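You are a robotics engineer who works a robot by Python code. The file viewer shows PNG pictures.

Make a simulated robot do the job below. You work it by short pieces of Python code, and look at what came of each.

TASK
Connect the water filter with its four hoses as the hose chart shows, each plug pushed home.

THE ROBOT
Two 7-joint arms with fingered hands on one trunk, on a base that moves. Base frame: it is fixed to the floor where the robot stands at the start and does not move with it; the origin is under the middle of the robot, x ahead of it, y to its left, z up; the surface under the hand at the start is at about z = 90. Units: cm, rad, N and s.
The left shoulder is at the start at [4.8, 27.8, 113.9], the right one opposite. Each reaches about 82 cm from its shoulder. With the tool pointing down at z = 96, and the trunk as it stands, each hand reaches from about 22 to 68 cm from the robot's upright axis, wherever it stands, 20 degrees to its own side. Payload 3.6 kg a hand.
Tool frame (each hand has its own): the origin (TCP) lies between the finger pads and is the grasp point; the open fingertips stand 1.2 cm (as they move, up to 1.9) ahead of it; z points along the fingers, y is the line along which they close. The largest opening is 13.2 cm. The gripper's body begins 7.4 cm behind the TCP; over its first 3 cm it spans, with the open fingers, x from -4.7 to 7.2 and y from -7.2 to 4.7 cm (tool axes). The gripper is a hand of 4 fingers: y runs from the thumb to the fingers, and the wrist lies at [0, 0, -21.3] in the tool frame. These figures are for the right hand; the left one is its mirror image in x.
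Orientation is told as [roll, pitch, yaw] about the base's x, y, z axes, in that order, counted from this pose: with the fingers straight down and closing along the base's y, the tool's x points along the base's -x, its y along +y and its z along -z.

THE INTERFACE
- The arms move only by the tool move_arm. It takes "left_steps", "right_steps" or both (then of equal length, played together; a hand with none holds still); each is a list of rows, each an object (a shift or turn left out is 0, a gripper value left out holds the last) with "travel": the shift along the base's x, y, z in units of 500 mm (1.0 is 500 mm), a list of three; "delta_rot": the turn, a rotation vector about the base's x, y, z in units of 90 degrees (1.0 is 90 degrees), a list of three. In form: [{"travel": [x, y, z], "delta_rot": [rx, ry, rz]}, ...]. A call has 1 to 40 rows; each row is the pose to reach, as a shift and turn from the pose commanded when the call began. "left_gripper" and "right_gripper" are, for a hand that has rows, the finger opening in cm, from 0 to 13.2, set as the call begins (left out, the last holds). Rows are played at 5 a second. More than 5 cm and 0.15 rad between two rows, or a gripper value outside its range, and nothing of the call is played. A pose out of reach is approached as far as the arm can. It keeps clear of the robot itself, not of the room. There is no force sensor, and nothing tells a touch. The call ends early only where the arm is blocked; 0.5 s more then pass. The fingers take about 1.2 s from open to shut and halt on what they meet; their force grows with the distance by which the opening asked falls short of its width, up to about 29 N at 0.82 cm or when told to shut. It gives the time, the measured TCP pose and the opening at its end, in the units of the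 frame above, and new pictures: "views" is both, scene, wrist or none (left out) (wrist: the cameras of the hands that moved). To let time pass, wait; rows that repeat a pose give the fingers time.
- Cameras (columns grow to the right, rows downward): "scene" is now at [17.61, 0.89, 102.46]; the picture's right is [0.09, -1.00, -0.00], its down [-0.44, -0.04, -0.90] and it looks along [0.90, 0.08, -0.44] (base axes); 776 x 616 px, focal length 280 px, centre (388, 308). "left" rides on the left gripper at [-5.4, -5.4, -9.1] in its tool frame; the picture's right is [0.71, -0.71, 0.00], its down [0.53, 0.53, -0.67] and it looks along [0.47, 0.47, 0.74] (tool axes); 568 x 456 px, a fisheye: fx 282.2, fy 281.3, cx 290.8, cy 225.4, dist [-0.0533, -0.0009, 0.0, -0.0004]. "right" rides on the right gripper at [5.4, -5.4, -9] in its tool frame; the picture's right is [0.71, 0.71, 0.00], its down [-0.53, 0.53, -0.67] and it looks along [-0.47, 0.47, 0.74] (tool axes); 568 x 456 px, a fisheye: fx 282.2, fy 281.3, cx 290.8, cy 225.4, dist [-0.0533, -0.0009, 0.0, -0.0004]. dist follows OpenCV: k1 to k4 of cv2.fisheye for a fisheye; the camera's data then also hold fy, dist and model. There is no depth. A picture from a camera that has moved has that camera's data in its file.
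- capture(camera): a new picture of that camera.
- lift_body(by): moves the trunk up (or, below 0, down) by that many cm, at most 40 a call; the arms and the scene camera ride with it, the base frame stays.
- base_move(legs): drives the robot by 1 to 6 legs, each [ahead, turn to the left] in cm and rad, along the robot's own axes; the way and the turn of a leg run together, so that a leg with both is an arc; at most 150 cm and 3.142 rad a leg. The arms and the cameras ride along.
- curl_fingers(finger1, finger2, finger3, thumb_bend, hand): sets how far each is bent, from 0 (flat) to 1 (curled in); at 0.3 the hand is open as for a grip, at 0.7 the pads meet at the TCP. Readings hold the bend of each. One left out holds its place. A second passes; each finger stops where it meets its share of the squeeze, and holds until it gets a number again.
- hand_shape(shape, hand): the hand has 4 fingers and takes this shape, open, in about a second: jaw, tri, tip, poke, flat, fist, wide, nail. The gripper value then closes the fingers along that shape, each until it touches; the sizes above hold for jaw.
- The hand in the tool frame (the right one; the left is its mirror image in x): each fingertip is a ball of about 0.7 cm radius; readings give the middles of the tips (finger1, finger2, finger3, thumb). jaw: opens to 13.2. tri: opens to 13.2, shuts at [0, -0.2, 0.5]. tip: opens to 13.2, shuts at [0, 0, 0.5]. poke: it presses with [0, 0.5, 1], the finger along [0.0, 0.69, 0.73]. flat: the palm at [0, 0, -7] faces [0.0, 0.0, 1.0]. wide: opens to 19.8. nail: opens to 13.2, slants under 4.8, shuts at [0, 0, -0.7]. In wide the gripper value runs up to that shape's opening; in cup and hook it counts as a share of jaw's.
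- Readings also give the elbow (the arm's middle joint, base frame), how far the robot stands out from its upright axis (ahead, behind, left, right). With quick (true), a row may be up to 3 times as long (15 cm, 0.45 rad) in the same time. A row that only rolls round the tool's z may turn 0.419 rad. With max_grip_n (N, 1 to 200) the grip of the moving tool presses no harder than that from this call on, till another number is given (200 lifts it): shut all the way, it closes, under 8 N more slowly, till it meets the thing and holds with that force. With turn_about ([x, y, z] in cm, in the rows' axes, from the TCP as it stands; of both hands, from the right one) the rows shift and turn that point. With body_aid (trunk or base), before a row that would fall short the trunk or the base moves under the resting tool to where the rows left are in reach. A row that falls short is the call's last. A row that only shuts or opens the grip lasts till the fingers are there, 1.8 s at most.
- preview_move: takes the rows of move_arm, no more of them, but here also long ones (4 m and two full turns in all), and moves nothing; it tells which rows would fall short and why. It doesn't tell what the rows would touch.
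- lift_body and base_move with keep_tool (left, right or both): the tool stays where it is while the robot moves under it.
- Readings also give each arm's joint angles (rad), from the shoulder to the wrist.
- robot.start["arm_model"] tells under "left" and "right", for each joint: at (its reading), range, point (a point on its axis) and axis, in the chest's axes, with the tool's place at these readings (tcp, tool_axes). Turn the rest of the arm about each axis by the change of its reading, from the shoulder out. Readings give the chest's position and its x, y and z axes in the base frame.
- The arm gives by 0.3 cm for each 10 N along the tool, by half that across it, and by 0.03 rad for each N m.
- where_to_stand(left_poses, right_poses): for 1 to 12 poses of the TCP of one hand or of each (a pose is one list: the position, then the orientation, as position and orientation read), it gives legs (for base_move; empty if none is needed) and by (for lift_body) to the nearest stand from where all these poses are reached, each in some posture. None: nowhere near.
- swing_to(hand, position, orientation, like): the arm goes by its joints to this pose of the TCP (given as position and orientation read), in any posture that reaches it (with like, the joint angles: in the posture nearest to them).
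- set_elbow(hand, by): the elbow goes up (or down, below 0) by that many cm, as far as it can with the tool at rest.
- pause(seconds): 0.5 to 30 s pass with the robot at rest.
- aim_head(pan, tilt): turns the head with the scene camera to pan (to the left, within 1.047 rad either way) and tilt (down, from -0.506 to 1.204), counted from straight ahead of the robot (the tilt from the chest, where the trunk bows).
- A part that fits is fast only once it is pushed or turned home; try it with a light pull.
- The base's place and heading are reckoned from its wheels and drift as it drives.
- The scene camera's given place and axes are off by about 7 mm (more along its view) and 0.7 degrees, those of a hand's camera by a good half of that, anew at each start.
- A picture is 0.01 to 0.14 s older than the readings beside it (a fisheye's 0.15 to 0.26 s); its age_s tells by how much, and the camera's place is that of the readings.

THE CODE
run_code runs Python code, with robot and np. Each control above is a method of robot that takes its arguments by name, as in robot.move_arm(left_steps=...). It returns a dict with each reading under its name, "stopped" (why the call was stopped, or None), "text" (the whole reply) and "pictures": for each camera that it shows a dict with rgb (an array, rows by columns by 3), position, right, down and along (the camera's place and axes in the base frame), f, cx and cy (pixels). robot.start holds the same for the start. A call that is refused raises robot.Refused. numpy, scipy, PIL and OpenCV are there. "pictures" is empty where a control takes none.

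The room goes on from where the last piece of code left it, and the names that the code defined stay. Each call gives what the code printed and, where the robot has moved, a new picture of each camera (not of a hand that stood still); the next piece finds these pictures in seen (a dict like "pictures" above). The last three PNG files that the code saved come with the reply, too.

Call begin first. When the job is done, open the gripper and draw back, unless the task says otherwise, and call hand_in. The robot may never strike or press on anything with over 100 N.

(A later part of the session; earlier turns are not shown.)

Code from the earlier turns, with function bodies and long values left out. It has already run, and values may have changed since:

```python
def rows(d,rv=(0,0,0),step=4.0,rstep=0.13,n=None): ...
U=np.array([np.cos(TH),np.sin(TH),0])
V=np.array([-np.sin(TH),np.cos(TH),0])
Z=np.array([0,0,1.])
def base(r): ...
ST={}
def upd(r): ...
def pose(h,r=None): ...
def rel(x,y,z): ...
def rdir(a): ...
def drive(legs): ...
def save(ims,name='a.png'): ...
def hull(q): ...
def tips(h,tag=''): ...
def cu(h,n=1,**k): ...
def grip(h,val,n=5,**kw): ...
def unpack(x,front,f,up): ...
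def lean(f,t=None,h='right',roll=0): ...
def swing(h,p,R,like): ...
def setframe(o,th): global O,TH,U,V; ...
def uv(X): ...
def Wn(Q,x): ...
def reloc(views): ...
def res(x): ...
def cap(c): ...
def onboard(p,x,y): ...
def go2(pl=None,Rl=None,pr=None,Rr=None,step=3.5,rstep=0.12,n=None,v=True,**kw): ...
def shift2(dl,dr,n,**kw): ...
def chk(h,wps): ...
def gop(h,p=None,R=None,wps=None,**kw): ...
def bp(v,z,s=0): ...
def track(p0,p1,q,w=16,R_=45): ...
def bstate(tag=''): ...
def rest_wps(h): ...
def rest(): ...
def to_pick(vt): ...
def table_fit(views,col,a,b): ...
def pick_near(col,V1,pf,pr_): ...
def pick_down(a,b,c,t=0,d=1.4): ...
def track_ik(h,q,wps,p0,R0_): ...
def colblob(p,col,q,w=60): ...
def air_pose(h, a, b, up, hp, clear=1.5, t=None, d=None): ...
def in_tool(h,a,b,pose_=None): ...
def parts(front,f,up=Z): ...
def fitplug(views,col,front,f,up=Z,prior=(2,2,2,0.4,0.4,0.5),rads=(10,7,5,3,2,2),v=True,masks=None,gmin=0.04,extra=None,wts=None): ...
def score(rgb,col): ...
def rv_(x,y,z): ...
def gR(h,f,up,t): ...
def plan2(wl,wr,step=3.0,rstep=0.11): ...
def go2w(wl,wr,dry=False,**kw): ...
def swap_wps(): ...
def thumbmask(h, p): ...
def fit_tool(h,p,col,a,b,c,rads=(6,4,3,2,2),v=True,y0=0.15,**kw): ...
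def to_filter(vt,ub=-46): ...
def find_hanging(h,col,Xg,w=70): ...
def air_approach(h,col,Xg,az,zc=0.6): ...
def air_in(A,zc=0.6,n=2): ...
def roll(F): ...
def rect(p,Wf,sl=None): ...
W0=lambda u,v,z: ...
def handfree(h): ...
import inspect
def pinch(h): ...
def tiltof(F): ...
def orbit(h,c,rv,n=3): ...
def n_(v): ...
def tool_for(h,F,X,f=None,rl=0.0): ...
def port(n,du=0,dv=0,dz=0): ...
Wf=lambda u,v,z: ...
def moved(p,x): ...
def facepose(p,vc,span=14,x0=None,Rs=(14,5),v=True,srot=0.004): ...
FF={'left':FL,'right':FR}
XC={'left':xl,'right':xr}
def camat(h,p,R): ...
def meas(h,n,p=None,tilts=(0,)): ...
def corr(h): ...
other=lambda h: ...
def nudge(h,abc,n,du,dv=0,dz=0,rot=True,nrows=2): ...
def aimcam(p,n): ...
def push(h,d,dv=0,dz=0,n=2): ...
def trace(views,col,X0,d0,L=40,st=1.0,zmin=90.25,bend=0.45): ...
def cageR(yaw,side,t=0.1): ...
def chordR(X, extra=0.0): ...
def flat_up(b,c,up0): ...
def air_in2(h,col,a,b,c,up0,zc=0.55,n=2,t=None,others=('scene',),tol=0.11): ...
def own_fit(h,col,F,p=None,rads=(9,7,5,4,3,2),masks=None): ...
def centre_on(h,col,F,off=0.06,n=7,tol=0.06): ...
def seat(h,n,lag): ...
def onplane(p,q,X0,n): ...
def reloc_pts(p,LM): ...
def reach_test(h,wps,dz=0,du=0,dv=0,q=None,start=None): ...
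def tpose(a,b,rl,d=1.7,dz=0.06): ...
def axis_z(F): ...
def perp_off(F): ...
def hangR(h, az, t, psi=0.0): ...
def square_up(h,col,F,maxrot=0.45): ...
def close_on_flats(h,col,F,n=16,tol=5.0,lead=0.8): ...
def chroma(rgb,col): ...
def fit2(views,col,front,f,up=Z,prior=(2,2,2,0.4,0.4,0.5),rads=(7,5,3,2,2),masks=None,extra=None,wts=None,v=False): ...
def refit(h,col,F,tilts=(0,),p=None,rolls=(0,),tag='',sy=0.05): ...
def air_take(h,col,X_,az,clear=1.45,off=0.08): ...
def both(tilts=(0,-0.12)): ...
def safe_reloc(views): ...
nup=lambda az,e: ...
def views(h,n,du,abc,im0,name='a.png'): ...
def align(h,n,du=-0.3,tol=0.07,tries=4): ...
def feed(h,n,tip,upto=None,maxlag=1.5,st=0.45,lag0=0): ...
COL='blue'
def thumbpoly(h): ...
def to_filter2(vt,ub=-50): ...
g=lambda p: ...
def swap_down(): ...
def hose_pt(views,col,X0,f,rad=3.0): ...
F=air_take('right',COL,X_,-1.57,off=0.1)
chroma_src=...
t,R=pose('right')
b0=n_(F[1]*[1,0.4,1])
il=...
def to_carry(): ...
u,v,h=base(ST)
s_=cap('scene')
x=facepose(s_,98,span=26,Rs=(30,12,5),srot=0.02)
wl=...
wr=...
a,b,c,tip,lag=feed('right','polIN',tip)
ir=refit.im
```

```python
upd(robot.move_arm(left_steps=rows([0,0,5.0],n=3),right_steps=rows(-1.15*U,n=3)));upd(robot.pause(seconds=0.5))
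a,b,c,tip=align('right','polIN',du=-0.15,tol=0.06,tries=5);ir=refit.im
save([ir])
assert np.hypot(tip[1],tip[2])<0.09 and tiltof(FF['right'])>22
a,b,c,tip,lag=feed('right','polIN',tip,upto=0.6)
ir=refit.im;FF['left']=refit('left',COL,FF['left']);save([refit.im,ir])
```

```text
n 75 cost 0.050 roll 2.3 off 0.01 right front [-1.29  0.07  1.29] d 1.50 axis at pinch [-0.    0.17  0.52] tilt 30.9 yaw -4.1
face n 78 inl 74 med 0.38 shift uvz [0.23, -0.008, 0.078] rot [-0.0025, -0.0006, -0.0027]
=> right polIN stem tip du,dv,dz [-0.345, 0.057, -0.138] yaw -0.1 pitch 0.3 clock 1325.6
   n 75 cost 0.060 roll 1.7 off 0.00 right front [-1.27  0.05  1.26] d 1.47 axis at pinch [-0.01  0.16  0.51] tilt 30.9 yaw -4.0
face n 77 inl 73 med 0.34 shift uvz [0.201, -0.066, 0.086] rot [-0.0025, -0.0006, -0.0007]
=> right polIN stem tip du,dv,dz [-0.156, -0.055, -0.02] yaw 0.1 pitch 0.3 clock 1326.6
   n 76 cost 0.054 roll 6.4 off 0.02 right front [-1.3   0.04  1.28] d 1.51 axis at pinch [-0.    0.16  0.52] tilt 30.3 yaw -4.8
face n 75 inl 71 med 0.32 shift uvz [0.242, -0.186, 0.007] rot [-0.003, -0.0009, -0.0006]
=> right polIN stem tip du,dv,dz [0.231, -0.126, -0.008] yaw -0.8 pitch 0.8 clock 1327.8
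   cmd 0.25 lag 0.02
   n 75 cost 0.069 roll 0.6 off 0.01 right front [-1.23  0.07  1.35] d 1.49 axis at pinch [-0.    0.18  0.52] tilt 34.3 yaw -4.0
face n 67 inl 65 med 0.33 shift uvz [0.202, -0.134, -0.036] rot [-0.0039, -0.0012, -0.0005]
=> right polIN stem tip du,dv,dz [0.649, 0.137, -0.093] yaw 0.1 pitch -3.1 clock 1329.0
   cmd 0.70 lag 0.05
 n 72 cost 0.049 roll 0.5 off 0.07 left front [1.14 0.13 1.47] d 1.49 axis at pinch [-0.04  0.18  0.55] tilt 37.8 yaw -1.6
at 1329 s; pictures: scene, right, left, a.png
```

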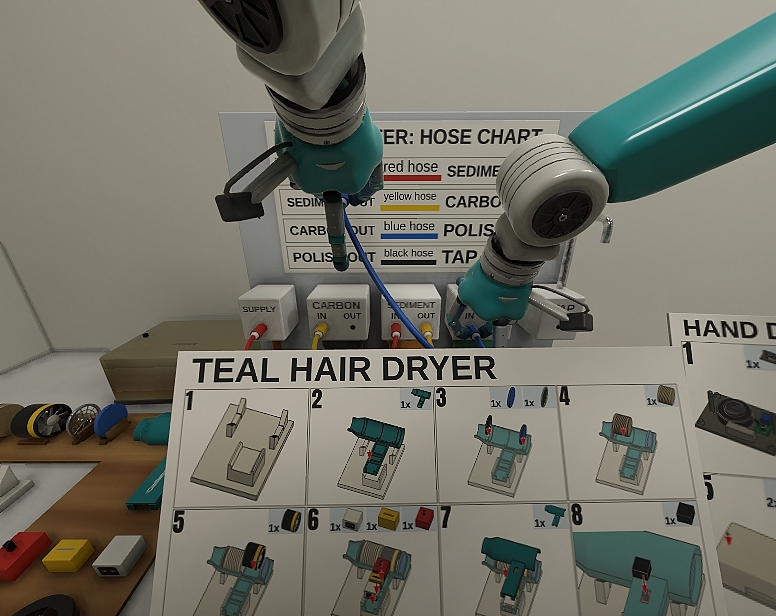

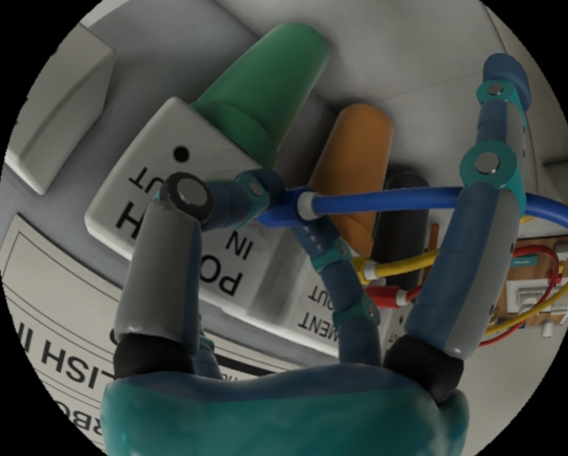

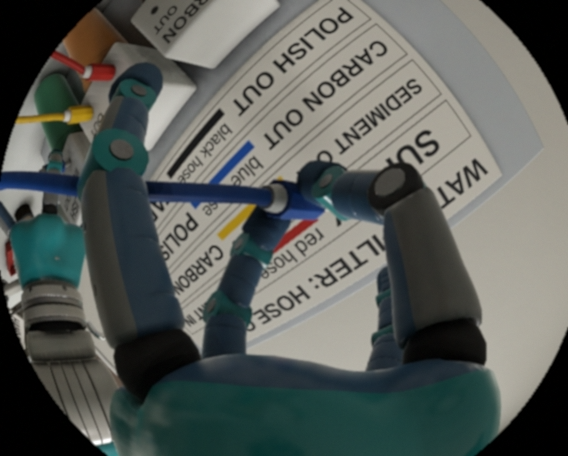

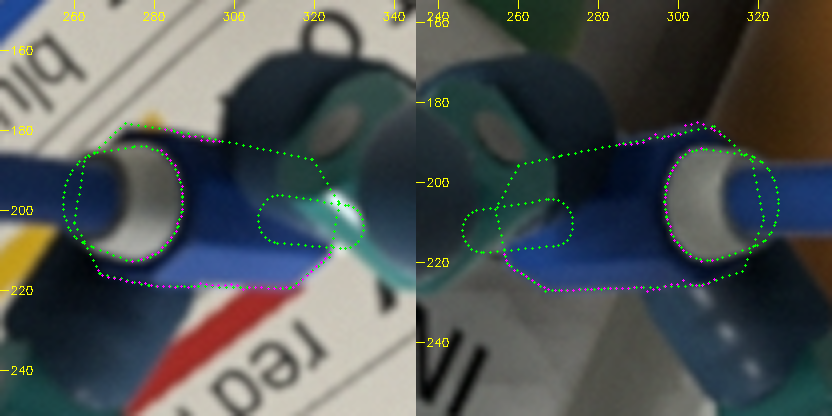

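```python
a,b,c,tip,lag=feed('right','polIN',tip,lag0=0.05)
ir=refit.im;save([ir])
assert tip[0]>1.5
d_=seat('right','polIN',lag-0.1)
FF['left']=refit('left',COL,FF['left']);save([refit.im,ir])
```

```text
n 79 cost 0.061 roll 5.7 off 0.02 right front [-1.2   0.07  1.32] d 1.44 axis at pinch [-0.    0.17  0.52] tilt 33.8 yaw -3.9
face n 71 inl 68 med 0.34 shift uvz [0.221, -0.045, -0.031] rot [-0.0022, -0.0007, -0.0007]
=> right polIN stem tip du,dv,dz [0.805, 0.101, -0.085] yaw 0.4 pitch -2.8 clock 1330.2
   cmd 1.15 lag 0.34
   n 79 cost 0.070 roll 3.8 off 0.02 right front [-1.19  0.09  1.3 ] d 1.43 axis at pinch [0.   0.17 0.52] tilt 33.3 yaw -3.2
face n 68 inl 64 med 0.35 shift uvz [0.282, -0.098, -0.026] rot [-0.0005, -0.0002, -0.0002]
=> right polIN stem tip du,dv,dz [1.124, 0.12, -0.101] yaw 1.1 pitch -2.3 clock 1331.4
   cmd 1.60 lag 0.48
   n 80 cost 0.050 roll 7.3 off 0.02 right front [-1.16  0.06  1.26] d 1.38 axis at pinch [0.   0.16 0.53] tilt 32.4 yaw -4.0
face n 65 inl 62 med 0.37 shift uvz [0.225, -0.126, -0.005] rot [-0.0018, -0.0006, 0.0]
=> right polIN stem tip du,dv,dz [1.26, 0.085, -0.082] yaw 0.3 pitch -1.6 clock 1332.6
   cmd 1.95 lag 0.69
   n 84 cost 0.044 roll 5.9 off 0.01 right front [-1.14  0.08  1.23] d 1.35 axis at pinch [-0.    0.17  0.51] tilt 32.0 yaw -3.7
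face n 58 inl 55 med 0.39 shift uvz [0.223, -0.139, 0.027] rot [-0.0012, -0.0003, -0.0001]
=> right polIN stem tip du,dv,dz [1.367, 0.092, -0.079] yaw 0.7 pitch -1.3 clock 1333.9
   cmd 2.30 lag 0.93
   n 80 cost 0.055 roll 3.1 off 0.01 right front [-1.13  0.1   1.21] d 1.33 axis at pinch [-0.    0.18  0.51] tilt 31.7 yaw -3.5
face n 57 inl 50 med 0.46 shift uvz [0.206, -0.305, -0.027] rot [-0.0011, -0.0, 0.0002]
=> right polIN stem tip du,dv,dz [1.767, 0.135, -0.092] yaw 1.1 pitch -0.9 clock 1335.0
   cmd 2.65 lag 0.88
CLICK
moved [0.038, 0.012, -0.02] f2 [-0.09, 1.19, 0.46] th [0.04, -1.13, 0.28] None
   n 83 cost 0.059 roll 4.9 off -0.03 right front [-1.06  0.03  1.11] d 1.21 axis at pinch [-0.03  0.12  0.47] tilt 31.4 yaw -3.9
face n 54 inl 50 med 0.41 shift uvz [0.211, -0.295, -0.031] rot [-0.0016, -0.0003, -0.0003]
=> right polIN stem tip du,dv,dz [1.698, 0.065, -0.058] yaw 0.7 pitch -0.7 clock 1336.1
moved [-0.21, -0.131, 0.06] f2 [0.01, 1.25, 0.46] th [-0.03, -1.16, 0.41] None
   n 75 cost 0.041 roll 4.1 off 0.01 right front [-1.22  0.08  1.31] d 1.46 axis at pinch [0.   0.15 0.52] tilt 32.9 yaw -2.7
face n 54 inl 53 med 0.40 shift uvz [0.139, -0.139, 0.113] rot [-0.0008, -0.0002, -0.0005]
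=> right polIN stem tip du,dv,dz [1.699, 0.084, -0.077] yaw 1.6 pitch -1.5 clock 1337.6
moved [0.06, 0.009, 0.01] f2 [0.01, 1.25, 0.46] th [-0.03, -1.16, 0.41] None
SEAT polIN pushed 1.70 pulled 1.70
 n 71 cost 0.052 roll 1.2 off 0.07 left front [1.15 0.14 1.46] d 1.49 axis at pinch [-0.04  0.18  0.56] tilt 37.3 yaw -1.6
at 1339 s; pictures: scene, right, a.png
```

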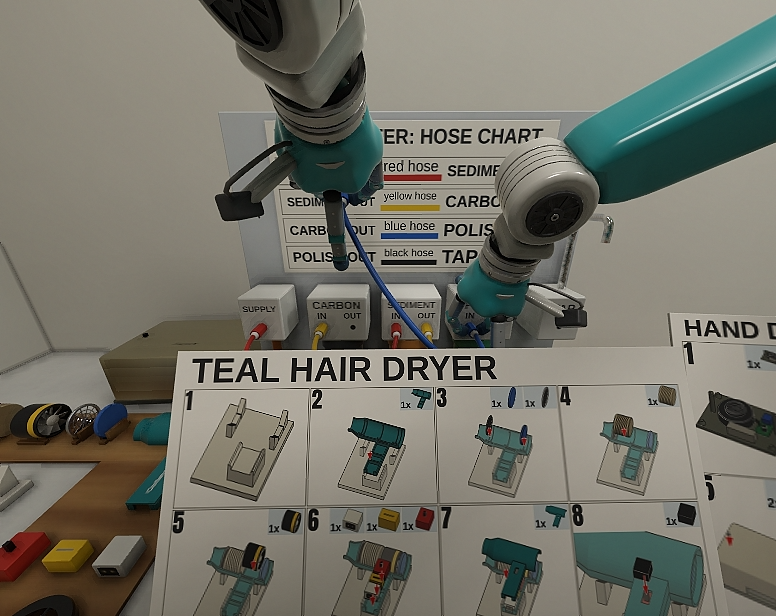

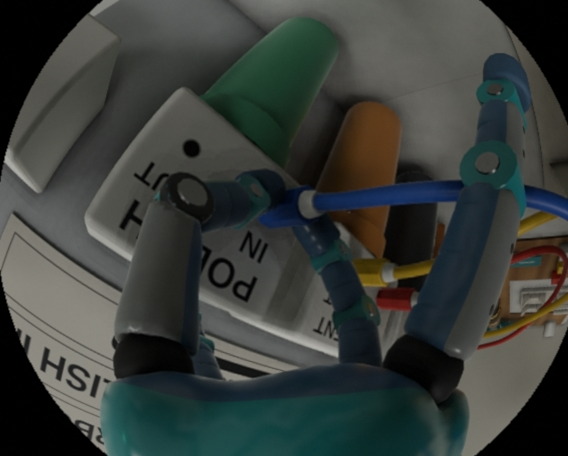

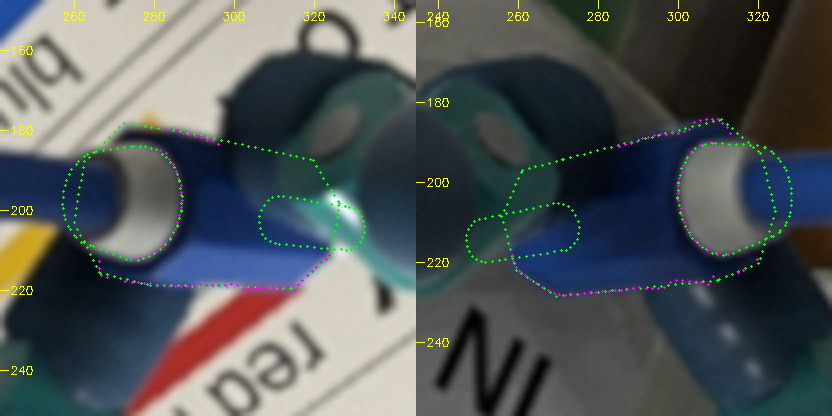

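```python
cu('right',1,finger2=0.61,thumb_bend=0.6)
p,R=pose('right')
gop('right',wps=[(p-1.0*U+2*Z-0.3*V,R),(p-2.5*U+7*Z-2*V,R),(p-5*U+16*Z-6*V,R)],v=False)
cu('left',1,finger1=0,finger3=0)
F=FF['left']=refit('left',COL,FF['left'])
gop('left',wps=[tool_for('left',F,port('carOUT',-3.0,-0.5,8),nup(0,0.2)),tool_for('left',F,port('carOUT',-2.6,0,0))],step=3,rstep=0.14)
upd(robot.pause(seconds=0.5))
a,b,c,tip=align('left','carOUT',du=-0.3,tries=3)
views('left','carOUT',tip[0],(a,b,c),refit.im)
```

```text
{'finger2': 0.61, 'thumb_bend': 0.6} bend [0.04, 0.61, 0.07, 0.6] f2 [0.06 2.14 0.5 ] th [ 0.   -2.34  0.52] dist 4.48 f1 [ 9.7   0.04 -1.11] f3 [-9.4   0.05 -0.66] open 8.61
{'finger1': 0, 'finger3': 0} bend [0.01, 0.66, 0.08, 0.67] f2 [-0.04  1.27  0.5 ] th [-0.03 -0.95  0.49] dist 2.22 f1 [-9.71  0.01 -1.  ] f3 [ 9.34 -0.03 -0.78] open 8.43
 n 74 cost 0.058 roll 2.9 off 0.08 left front [1.16 0.15 1.49] d 1.52 axis at pinch [-0.05  0.18  0.57] tilt 37.3 yaw -1.2
left uvz [ 29.62 107.97 110.39] rpy [0.   0.65 3.12] q [ 1.68  0.48 -1.86  1.65  0.94 -1.03  0.26] elb [ 10.25 131.8  142.81] stop None
   n 75 cost 0.032 roll 5.0 off 0.08 left front [1.14 0.14 1.46] d 1.48 axis at pinch [-0.04  0.16  0.56] tilt 37.3 yaw -0.7
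face n 47 inl 45 med 0.36 shift uvz [0.189, -0.24, 0.078] rot [0.0018, 0.0006, -0.0002]
=> left carOUT stem tip du,dv,dz [-0.774, -0.355, -0.095] yaw -0.5 pitch -0.3 clock 1345.3
   n 70 cost 0.026 roll 5.1 off 0.08 left front [1.14 0.14 1.48] d 1.50 axis at pinch [-0.05  0.16  0.56] tilt 37.5 yaw -0.7
face n 40 inl 39 med 0.35 shift uvz [0.129, -0.28, -0.104] rot [0.0032, 0.001, 0.0001]
=> left carOUT stem tip du,dv,dz [-0.37, -0.014, -0.042] yaw -0.5 pitch -0.4 clock 1346.7
at 1347 s; pictures: scene, right, left, a.png
```

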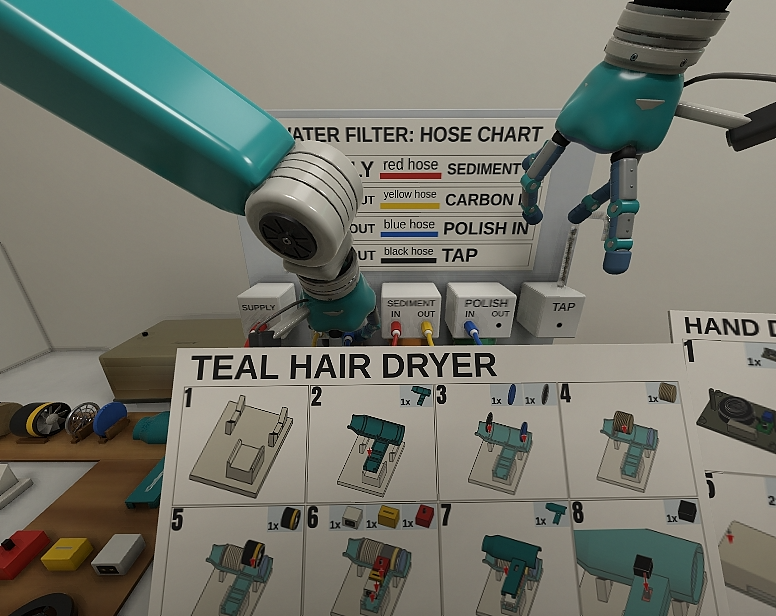

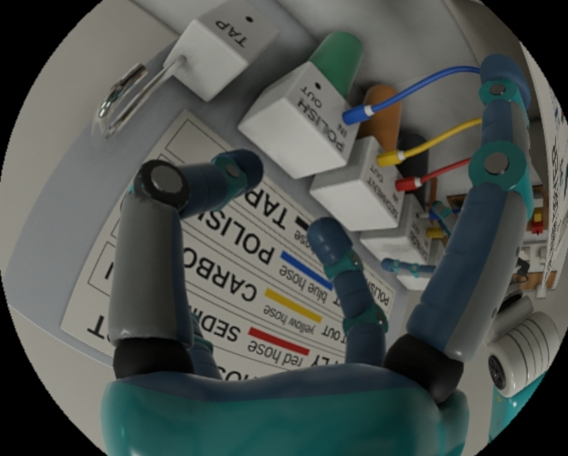

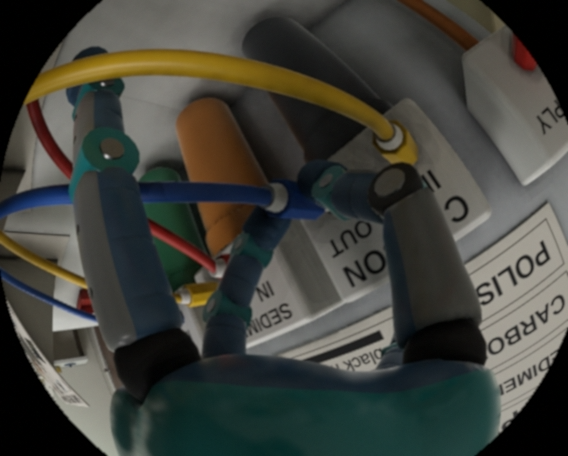

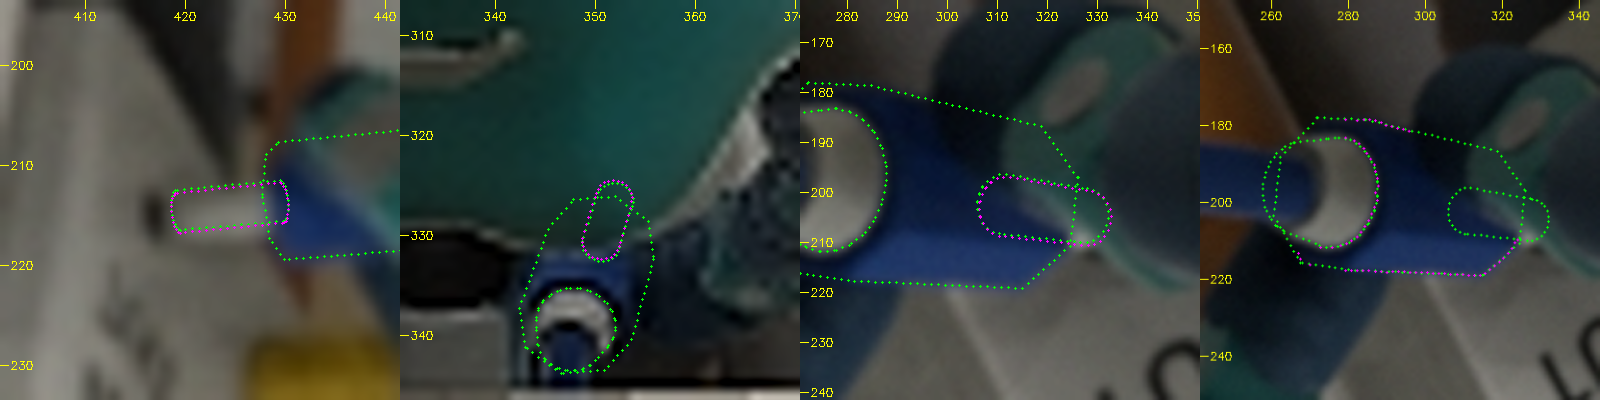

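```python
import inspect, linecache
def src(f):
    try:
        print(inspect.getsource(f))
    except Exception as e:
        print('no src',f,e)
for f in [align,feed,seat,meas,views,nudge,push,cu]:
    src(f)
print(a,b,c,tip)
```

```text
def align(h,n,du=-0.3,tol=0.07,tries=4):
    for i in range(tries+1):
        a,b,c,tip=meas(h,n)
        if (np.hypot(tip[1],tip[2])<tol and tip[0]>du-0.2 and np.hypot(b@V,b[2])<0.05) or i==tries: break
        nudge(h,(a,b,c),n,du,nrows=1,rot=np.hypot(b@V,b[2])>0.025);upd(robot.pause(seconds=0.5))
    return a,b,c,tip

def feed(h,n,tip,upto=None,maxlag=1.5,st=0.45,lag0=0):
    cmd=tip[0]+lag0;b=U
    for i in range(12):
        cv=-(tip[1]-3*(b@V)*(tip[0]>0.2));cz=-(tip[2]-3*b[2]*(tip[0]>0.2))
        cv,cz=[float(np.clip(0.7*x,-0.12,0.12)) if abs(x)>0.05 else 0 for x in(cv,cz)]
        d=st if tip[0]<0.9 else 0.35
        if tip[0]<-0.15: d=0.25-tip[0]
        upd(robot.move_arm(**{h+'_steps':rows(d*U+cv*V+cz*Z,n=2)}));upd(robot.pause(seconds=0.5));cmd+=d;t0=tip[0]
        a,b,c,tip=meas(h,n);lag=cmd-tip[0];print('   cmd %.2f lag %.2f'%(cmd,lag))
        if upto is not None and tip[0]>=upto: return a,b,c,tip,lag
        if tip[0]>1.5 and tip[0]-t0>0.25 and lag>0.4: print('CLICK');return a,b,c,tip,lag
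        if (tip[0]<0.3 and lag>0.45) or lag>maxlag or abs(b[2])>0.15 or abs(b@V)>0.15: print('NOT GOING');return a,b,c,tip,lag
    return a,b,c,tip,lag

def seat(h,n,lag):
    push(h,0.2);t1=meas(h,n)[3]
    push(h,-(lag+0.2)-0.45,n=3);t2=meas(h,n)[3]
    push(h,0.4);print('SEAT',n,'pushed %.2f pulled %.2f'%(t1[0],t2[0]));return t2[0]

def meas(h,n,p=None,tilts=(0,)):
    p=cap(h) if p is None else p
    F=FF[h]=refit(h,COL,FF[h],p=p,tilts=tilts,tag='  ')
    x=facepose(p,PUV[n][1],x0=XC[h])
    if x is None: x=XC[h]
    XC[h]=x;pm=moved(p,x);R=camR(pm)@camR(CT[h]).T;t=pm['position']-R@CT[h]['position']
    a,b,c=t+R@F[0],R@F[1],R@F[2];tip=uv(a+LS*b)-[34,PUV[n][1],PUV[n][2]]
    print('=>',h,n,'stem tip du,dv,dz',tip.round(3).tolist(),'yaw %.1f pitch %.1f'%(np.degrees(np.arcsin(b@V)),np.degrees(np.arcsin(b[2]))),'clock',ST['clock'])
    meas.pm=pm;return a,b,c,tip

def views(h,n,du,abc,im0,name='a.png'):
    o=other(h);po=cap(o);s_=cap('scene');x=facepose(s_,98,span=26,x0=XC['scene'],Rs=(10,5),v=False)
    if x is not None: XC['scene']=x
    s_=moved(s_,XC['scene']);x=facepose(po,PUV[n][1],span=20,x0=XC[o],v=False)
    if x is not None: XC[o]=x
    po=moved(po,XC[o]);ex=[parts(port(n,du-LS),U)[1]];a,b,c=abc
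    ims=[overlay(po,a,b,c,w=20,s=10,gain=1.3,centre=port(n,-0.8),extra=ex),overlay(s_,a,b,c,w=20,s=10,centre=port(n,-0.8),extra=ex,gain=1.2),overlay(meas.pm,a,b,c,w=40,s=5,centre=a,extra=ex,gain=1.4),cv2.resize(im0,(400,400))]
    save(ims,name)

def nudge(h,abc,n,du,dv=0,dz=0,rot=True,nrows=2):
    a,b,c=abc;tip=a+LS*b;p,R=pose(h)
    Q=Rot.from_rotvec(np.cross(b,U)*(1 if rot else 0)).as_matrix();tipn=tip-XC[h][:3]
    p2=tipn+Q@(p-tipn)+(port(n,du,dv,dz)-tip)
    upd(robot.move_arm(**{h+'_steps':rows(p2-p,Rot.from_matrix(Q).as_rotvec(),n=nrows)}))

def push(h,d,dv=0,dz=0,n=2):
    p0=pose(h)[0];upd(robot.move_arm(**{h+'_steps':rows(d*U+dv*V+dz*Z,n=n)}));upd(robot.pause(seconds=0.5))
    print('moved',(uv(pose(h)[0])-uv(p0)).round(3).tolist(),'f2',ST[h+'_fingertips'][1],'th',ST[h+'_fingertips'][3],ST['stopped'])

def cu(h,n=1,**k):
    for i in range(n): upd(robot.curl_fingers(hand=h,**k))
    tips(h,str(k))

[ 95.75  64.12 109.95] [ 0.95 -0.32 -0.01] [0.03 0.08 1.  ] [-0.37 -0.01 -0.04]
at 1347 s; pictures: none, as the robot has not moved
```

```python
a,b,c,tip=align('left','carOUT',du=-0.15,tol=0.06)
views('left','carOUT',tip[0],(a,b,c),cap('left')['rgb'])
```

```text
n 69 cost 0.024 roll 5.0 off 0.08 left front [1.14 0.14 1.48] d 1.50 axis at pinch [-0.05  0.16  0.57] tilt 37.5 yaw -0.8
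face n 39 inl 38 med 0.34 shift uvz [0.129, -0.279, -0.105] rot [0.0033, 0.001, 0.0001]
=> left carOUT stem tip du,dv,dz [-0.374, -0.01, -0.045] yaw -0.4 pitch -0.4 clock 1346.7
   n 72 cost 0.030 roll 5.0 off 0.08 left front [1.16 0.14 1.48] d 1.52 axis at pinch [-0.05  0.17  0.57] tilt 37.1 yaw -1.1
face n 34 inl 33 med 0.35 shift uvz [0.171, 0.004, -0.07] rot [0.005, 0.0016, 0.0005]
=> left carOUT stem tip du,dv,dz [-0.138, 0.083, 0.066] yaw -0.1 pitch -0.0 clock 1348.4
   n 78 cost 0.034 roll 4.6 off 0.08 left front [1.14 0.13 1.47] d 1.49 axis at pinch [-0.04  0.15  0.56] tilt 37.3 yaw -1.0
face n 38 inl 38 med 0.27 shift uvz [0.198, -0.166, 0.015] rot [0.0027, 0.0008, 0.0002]
=> left carOUT stem tip du,dv,dz [-0.157, -0.001, -0.041] yaw -0.3 pitch -0.2 clock 1349.5
at 1350 s; pictures: scene, a.png
```

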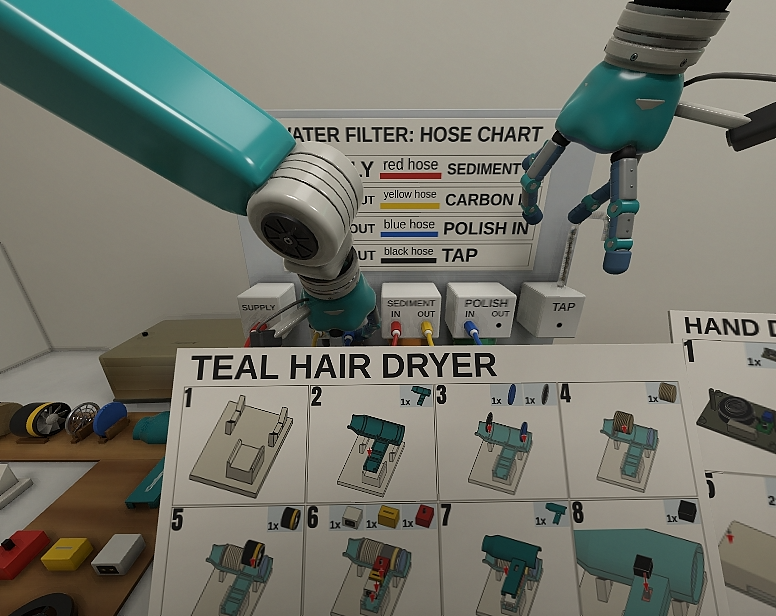

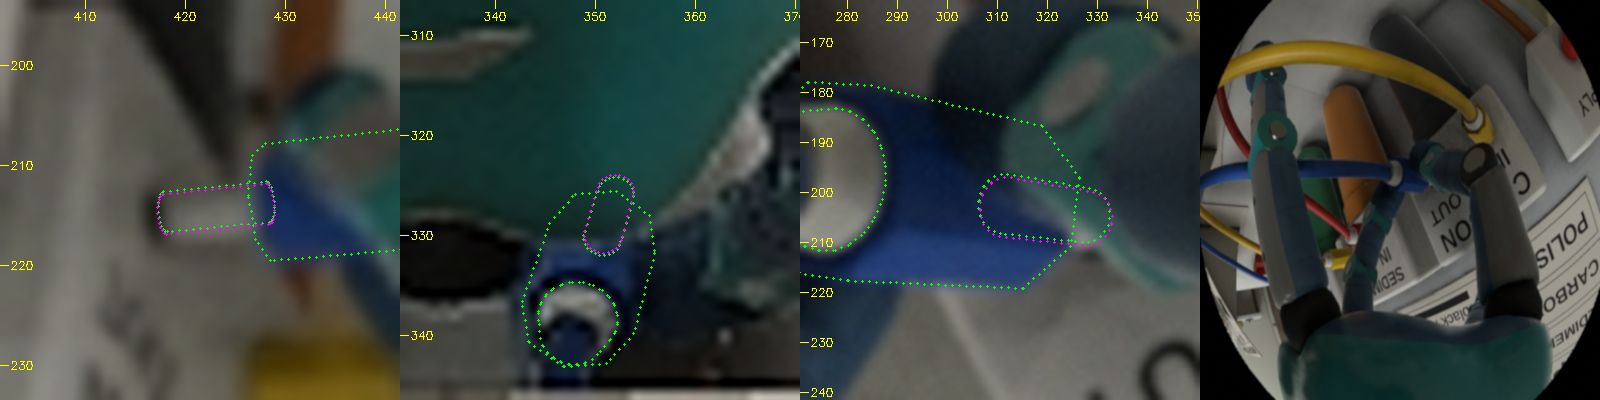

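```python
a,b,c,tip,lag=feed('left','carOUT',tip)
views('left','carOUT',tip[0],(a,b,c),cap('left')['rgb'])
```

```text
n 74 cost 0.027 roll 2.0 off 0.08 left front [1.17 0.1  1.49] d 1.53 axis at pinch [-0.05  0.15  0.57] tilt 37.0 yaw -1.8
face n 29 inl 29 med 0.35 shift uvz [0.22, -0.141, -0.049] rot [0.0037, 0.0011, 0.0005]
=> left carOUT stem tip du,dv,dz [0.144, 0.146, -0.021] yaw 0.5 pitch 0.1 clock 1350.9
   cmd 0.25 lag 0.11
   n 77 cost 0.031 roll 3.6 off 0.06 left front [1.16 0.1  1.42] d 1.47 axis at pinch [-0.03  0.14  0.55] tilt 36.0 yaw -1.5
face n 27 inl 26 med 0.43 shift uvz [0.188, -0.173, 0.008] rot [0.0035, 0.001, 0.0001]
=> left carOUT stem tip du,dv,dz [0.514, -0.028, -0.031] yaw 0.2 pitch 1.1 clock 1352.1
   cmd 0.70 lag 0.19
   n 74 cost 0.036 roll 3.5 off 0.07 left front [1.08 0.14 1.47] d 1.45 axis at pinch [-0.04  0.15  0.55] tilt 39.2 yaw -0.6
face n 23 inl 22 med 0.41 shift uvz [0.145, -0.081, -0.064] rot [0.002, 0.0005, 0.0003]
=> left carOUT stem tip du,dv,dz [0.853, -0.083, -0.06] yaw -0.7 pitch -2.1 clock 1353.6
   cmd 1.15 lag 0.30
   n 73 cost 0.028 roll 2.7 off 0.08 left front [1.12 0.14 1.46] d 1.46 axis at pinch [-0.05  0.16  0.57] tilt 37.4 yaw -1.1
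face n 21 inl 19 med 0.42 shift uvz [0.144, -0.164, -0.025] rot [0.0043, 0.0012, -0.0003]
=> left carOUT stem tip du,dv,dz [1.14, -0.075, -0.076] yaw -0.1 pitch -0.6 clock 1354.9
   cmd 1.60 lag 0.46
   n 77 cost 0.034 roll 3.5 off 0.06 left front [1.08 0.12 1.4 ] d 1.40 axis at pinch [-0.04  0.15  0.55] tilt 37.2 yaw -0.9
face n 17 inl 15 med 0.46 shift uvz [0.111, -0.146, -0.027] rot [0.004, 0.0011, -0.0002]
=> left carOUT stem tip du,dv,dz [1.165, -0.059, -0.067] yaw -0.5 pitch -0.4 clock 1356.0
   cmd 1.95 lag 0.78
   n 86 cost 0.046 roll 3.2 off 0.05 left front [1.07 0.1  1.35] d 1.36 axis at pinch [-0.03  0.13  0.54] tilt 36.6 yaw -1.5
face n 14 inl 12 med 0.41 shift uvz [0.21, -0.109, -0.003] rot [0.0006, 0.0, 0.0001]
=> left carOUT stem tip du,dv,dz [1.321, -0.034, -0.062] yaw 0.0 pitch 0.1 clock 1357.2
   cmd 2.30 lag 0.98
   n 81 cost 0.026 roll 4.0 off 0.06 left front [1.08 0.12 1.4 ] d 1.40 axis at pinch [-0.04  0.15  0.55] tilt 37.2 yaw -1.5
face n 19 inl 17 med 0.40 shift uvz [0.13, -0.173, -0.11] rot [-0.0007, 0.0, -0.0004]
=> left carOUT stem tip du,dv,dz [1.753, -0.067, -0.058] yaw -0.0 pitch -0.5 clock 1358.4
   cmd 2.65 lag 0.90
CLICK
at 1358 s; pictures: scene, left, a.png
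```

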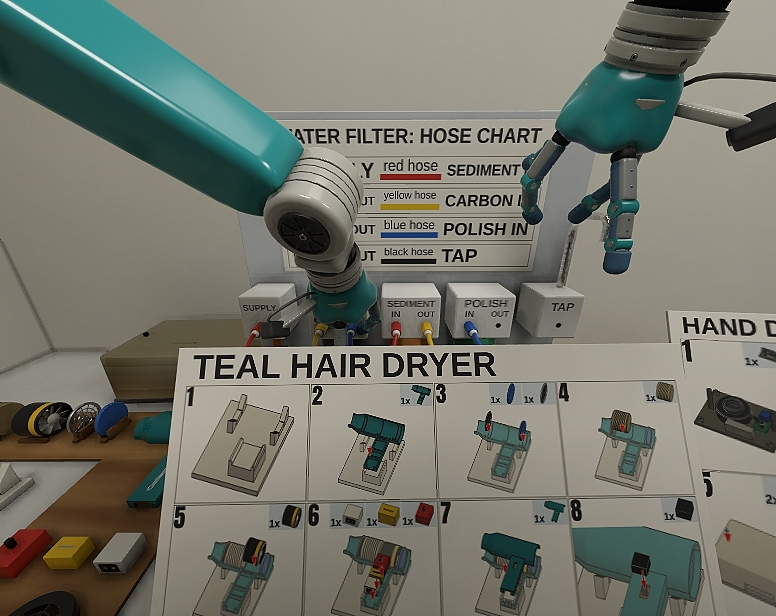

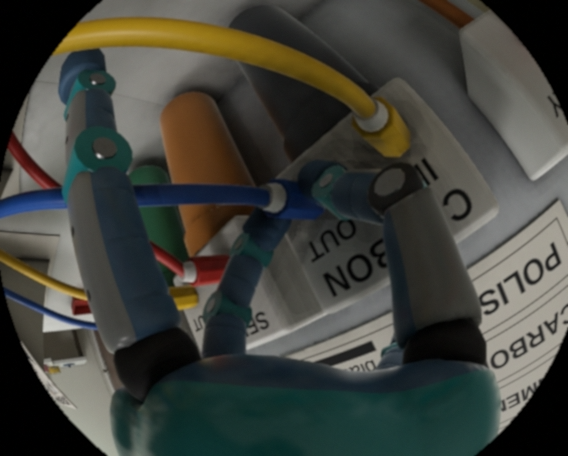

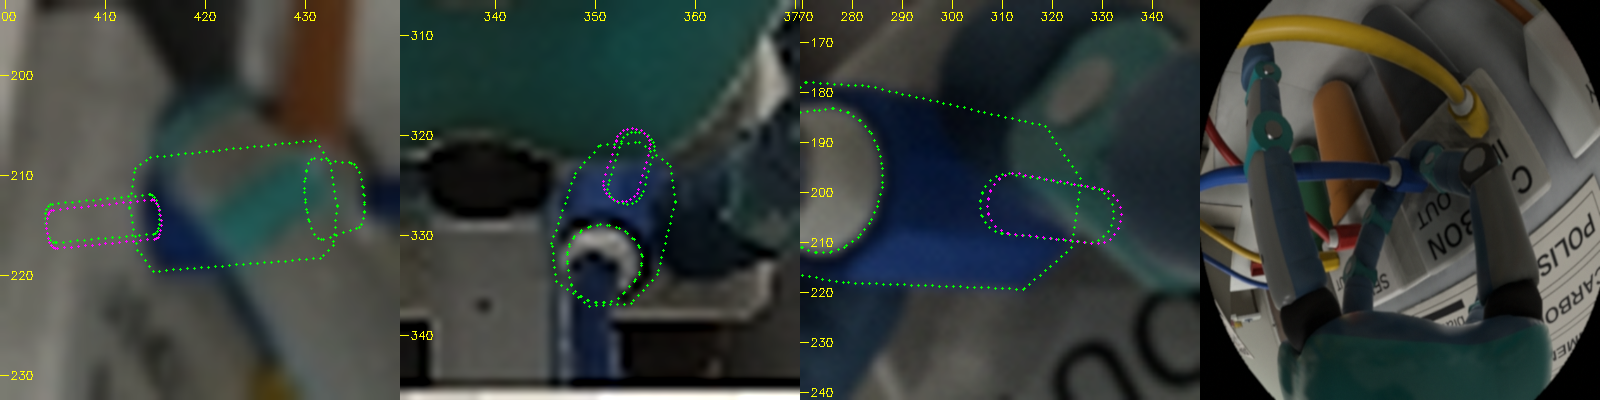

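```python
seat('left','carOUT',lag-0.1)
a,b,c,tip=meas('left','carOUT')
views('left','carOUT',tip[0],(a,b,c),cap('left')['rgb'])
```

```text
moved [0.035, -0.01, -0.01] f2 [0.0, 1.27, 0.42] th [-0.03, -0.95, 0.49] None
   n 83 cost 0.034 roll 4.1 off 0.06 left front [1.06 0.12 1.37] d 1.37 axis at pinch [-0.03  0.15  0.55] tilt 37.2 yaw -1.3
face n 22 inl 22 med 0.43 shift uvz [0.131, -0.176, -0.11] rot [-0.0009, 0.0, -0.0006]
=> left carOUT stem tip du,dv,dz [1.747, -0.08, -0.062] yaw -0.2 pitch -0.6 clock 1359.5
moved [-0.237, 0.081, -0.02] f2 [-0.02, 1.27, 0.47] th [-0.03, -0.95, 0.49] None
   n 76 cost 0.022 roll 3.0 off 0.10 left front [1.16 0.15 1.55] d 1.56 axis at pinch [-0.06  0.16  0.58] tilt 38.6 yaw -0.3
face n 15 inl 12 med 0.33 shift uvz [0.211, -0.168, -0.138] rot [0.0009, 0.0001, -0.0004]
=> left carOUT stem tip du,dv,dz [1.733, -0.067, -0.075] yaw -1.0 pitch -1.3 clock 1361.1
moved [0.041, 0.003, 0.0] f2 [-0.02, 1.27, 0.47] th [-0.03, -0.95, 0.49] None
SEAT carOUT pushed 1.75 pulled 1.73
   n 80 cost 0.041 roll 5.3 off 0.09 left front [1.14 0.16 1.52] d 1.53 axis at pinch [-0.06  0.17  0.57] tilt 38.1 yaw -0.4
face n 19 inl 16 med 0.43 shift uvz [0.245, -0.074, -0.223] rot [-0.0008, 0.0, -0.0002]
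=> left carOUT stem tip du,dv,dz [1.749, -0.079, -0.067] yaw -1.0 pitch -1.1 clock 1362.1
at 1362 s; pictures: scene, a.png
```

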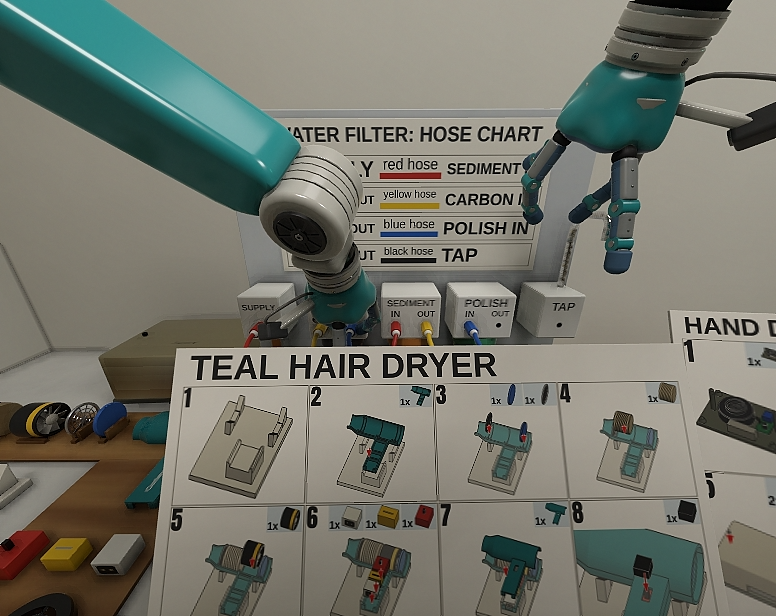

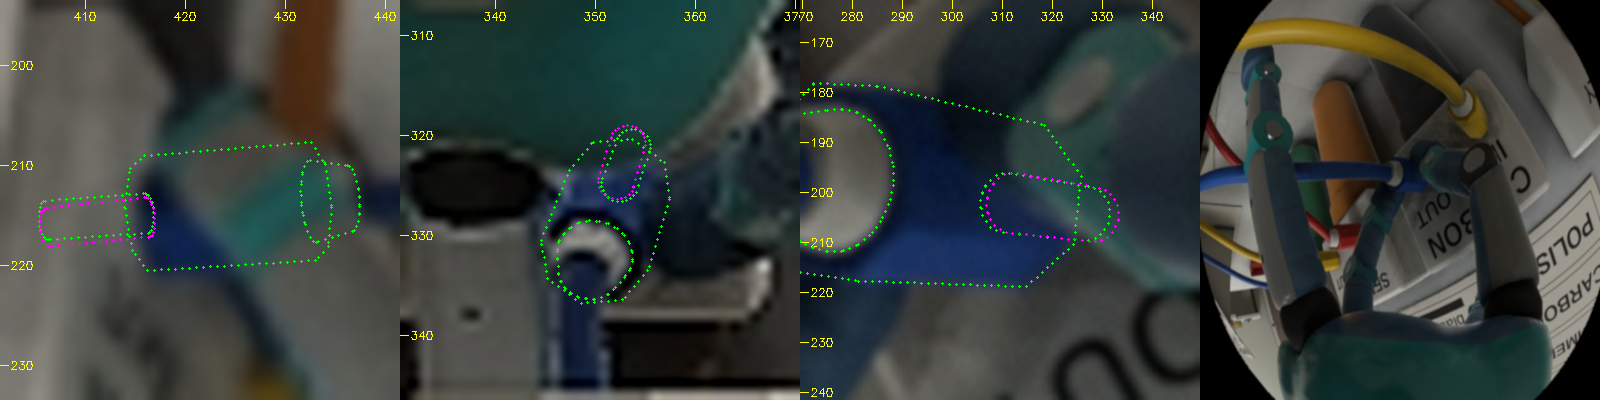

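```python
cu('left',1,finger2=0.61,thumb_bend=0.62)
im0=cap('left')['rgb']
upd(robot.move_arm(left_steps=rows(-1*U+2*Z,n=3)));upd(robot.pause(seconds=0.5))
print(uv(pose('left')[0]),ST['stopped'])
save([im0,cap('left')['rgb'],cap('right')['rgb']],'a.png')
```

```text
{'finger2': 0.61, 'thumb_bend': 0.62} bend [0.0, 0.61, 0.01, 0.62] f2 [0.01 2.19 0.48] th [-0.02 -2.03  0.49] dist 4.22 f1 [-10.18  -0.05  -1.45] f3 [ 9.87  0.01 -1.19] open 8.96
[ 31.19 108.35 112.47] None
at 1365 s; pictures: scene, left, a.png
```

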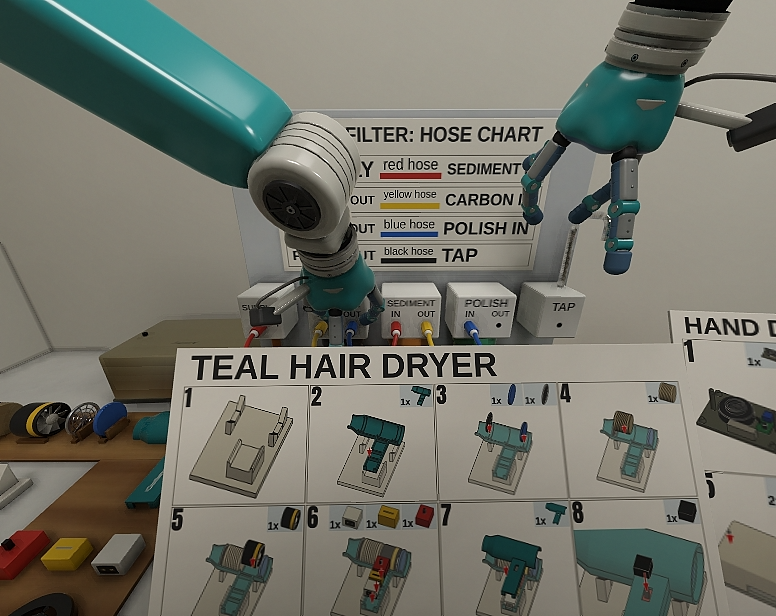

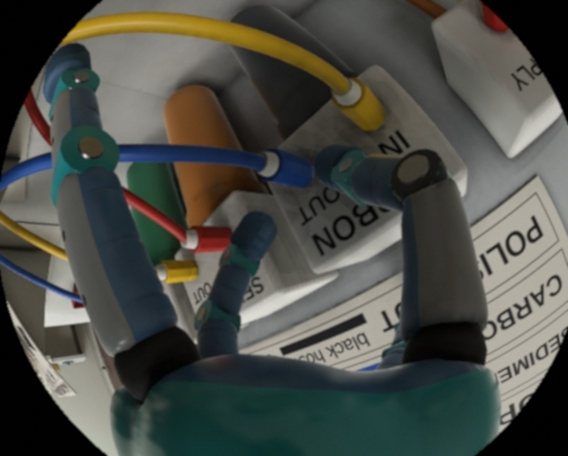

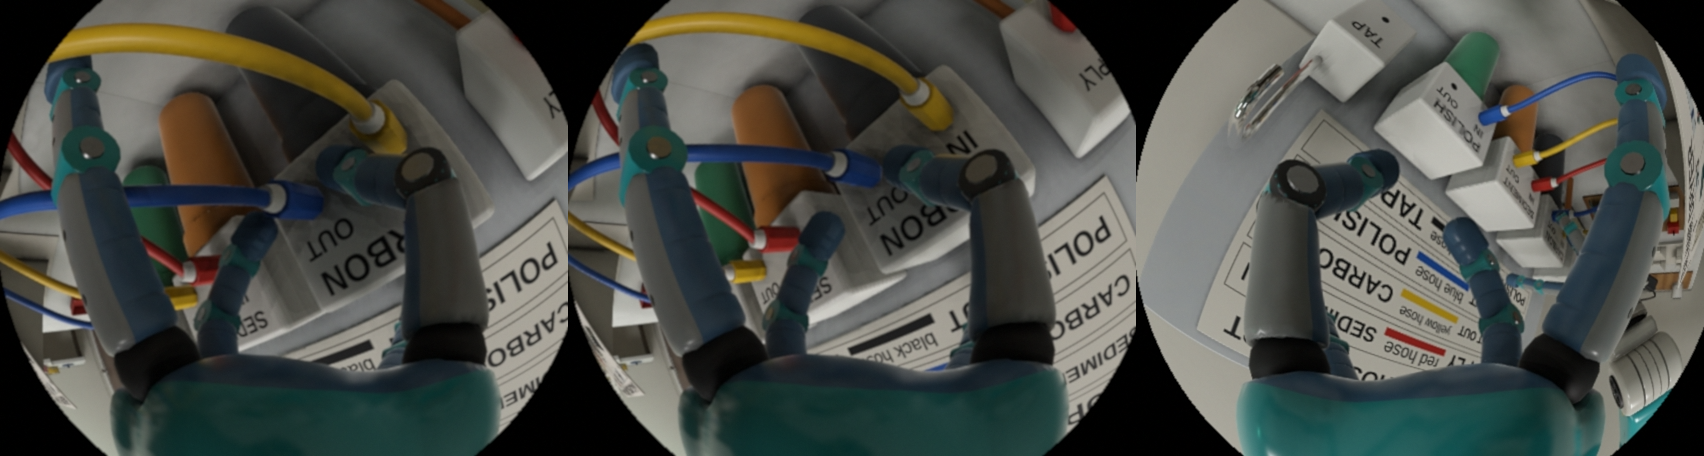

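```python
upd(robot.move_arm(left_steps=rows(-1.2*U+6*Z,n=6)));upd(robot.pause(seconds=0.5))
print(uv(pose('left')[0]),ST['stopped']);im1=cap('left')['rgb']
upd(robot.move_arm(left_steps=rows(-2.5*U+10*Z,n=6)));upd(robot.pause(seconds=0.5))
print(uv(pose('left')[0]),ST['stopped'])
save([im1,cap('left')['rgb'],cap('right')['rgb']],'a.png')
```

```text
[ 29.96 108.33 118.46] None
[ 27.56 108.14 128.55] None
at 1370 s; pictures: scene, left, a.png
```

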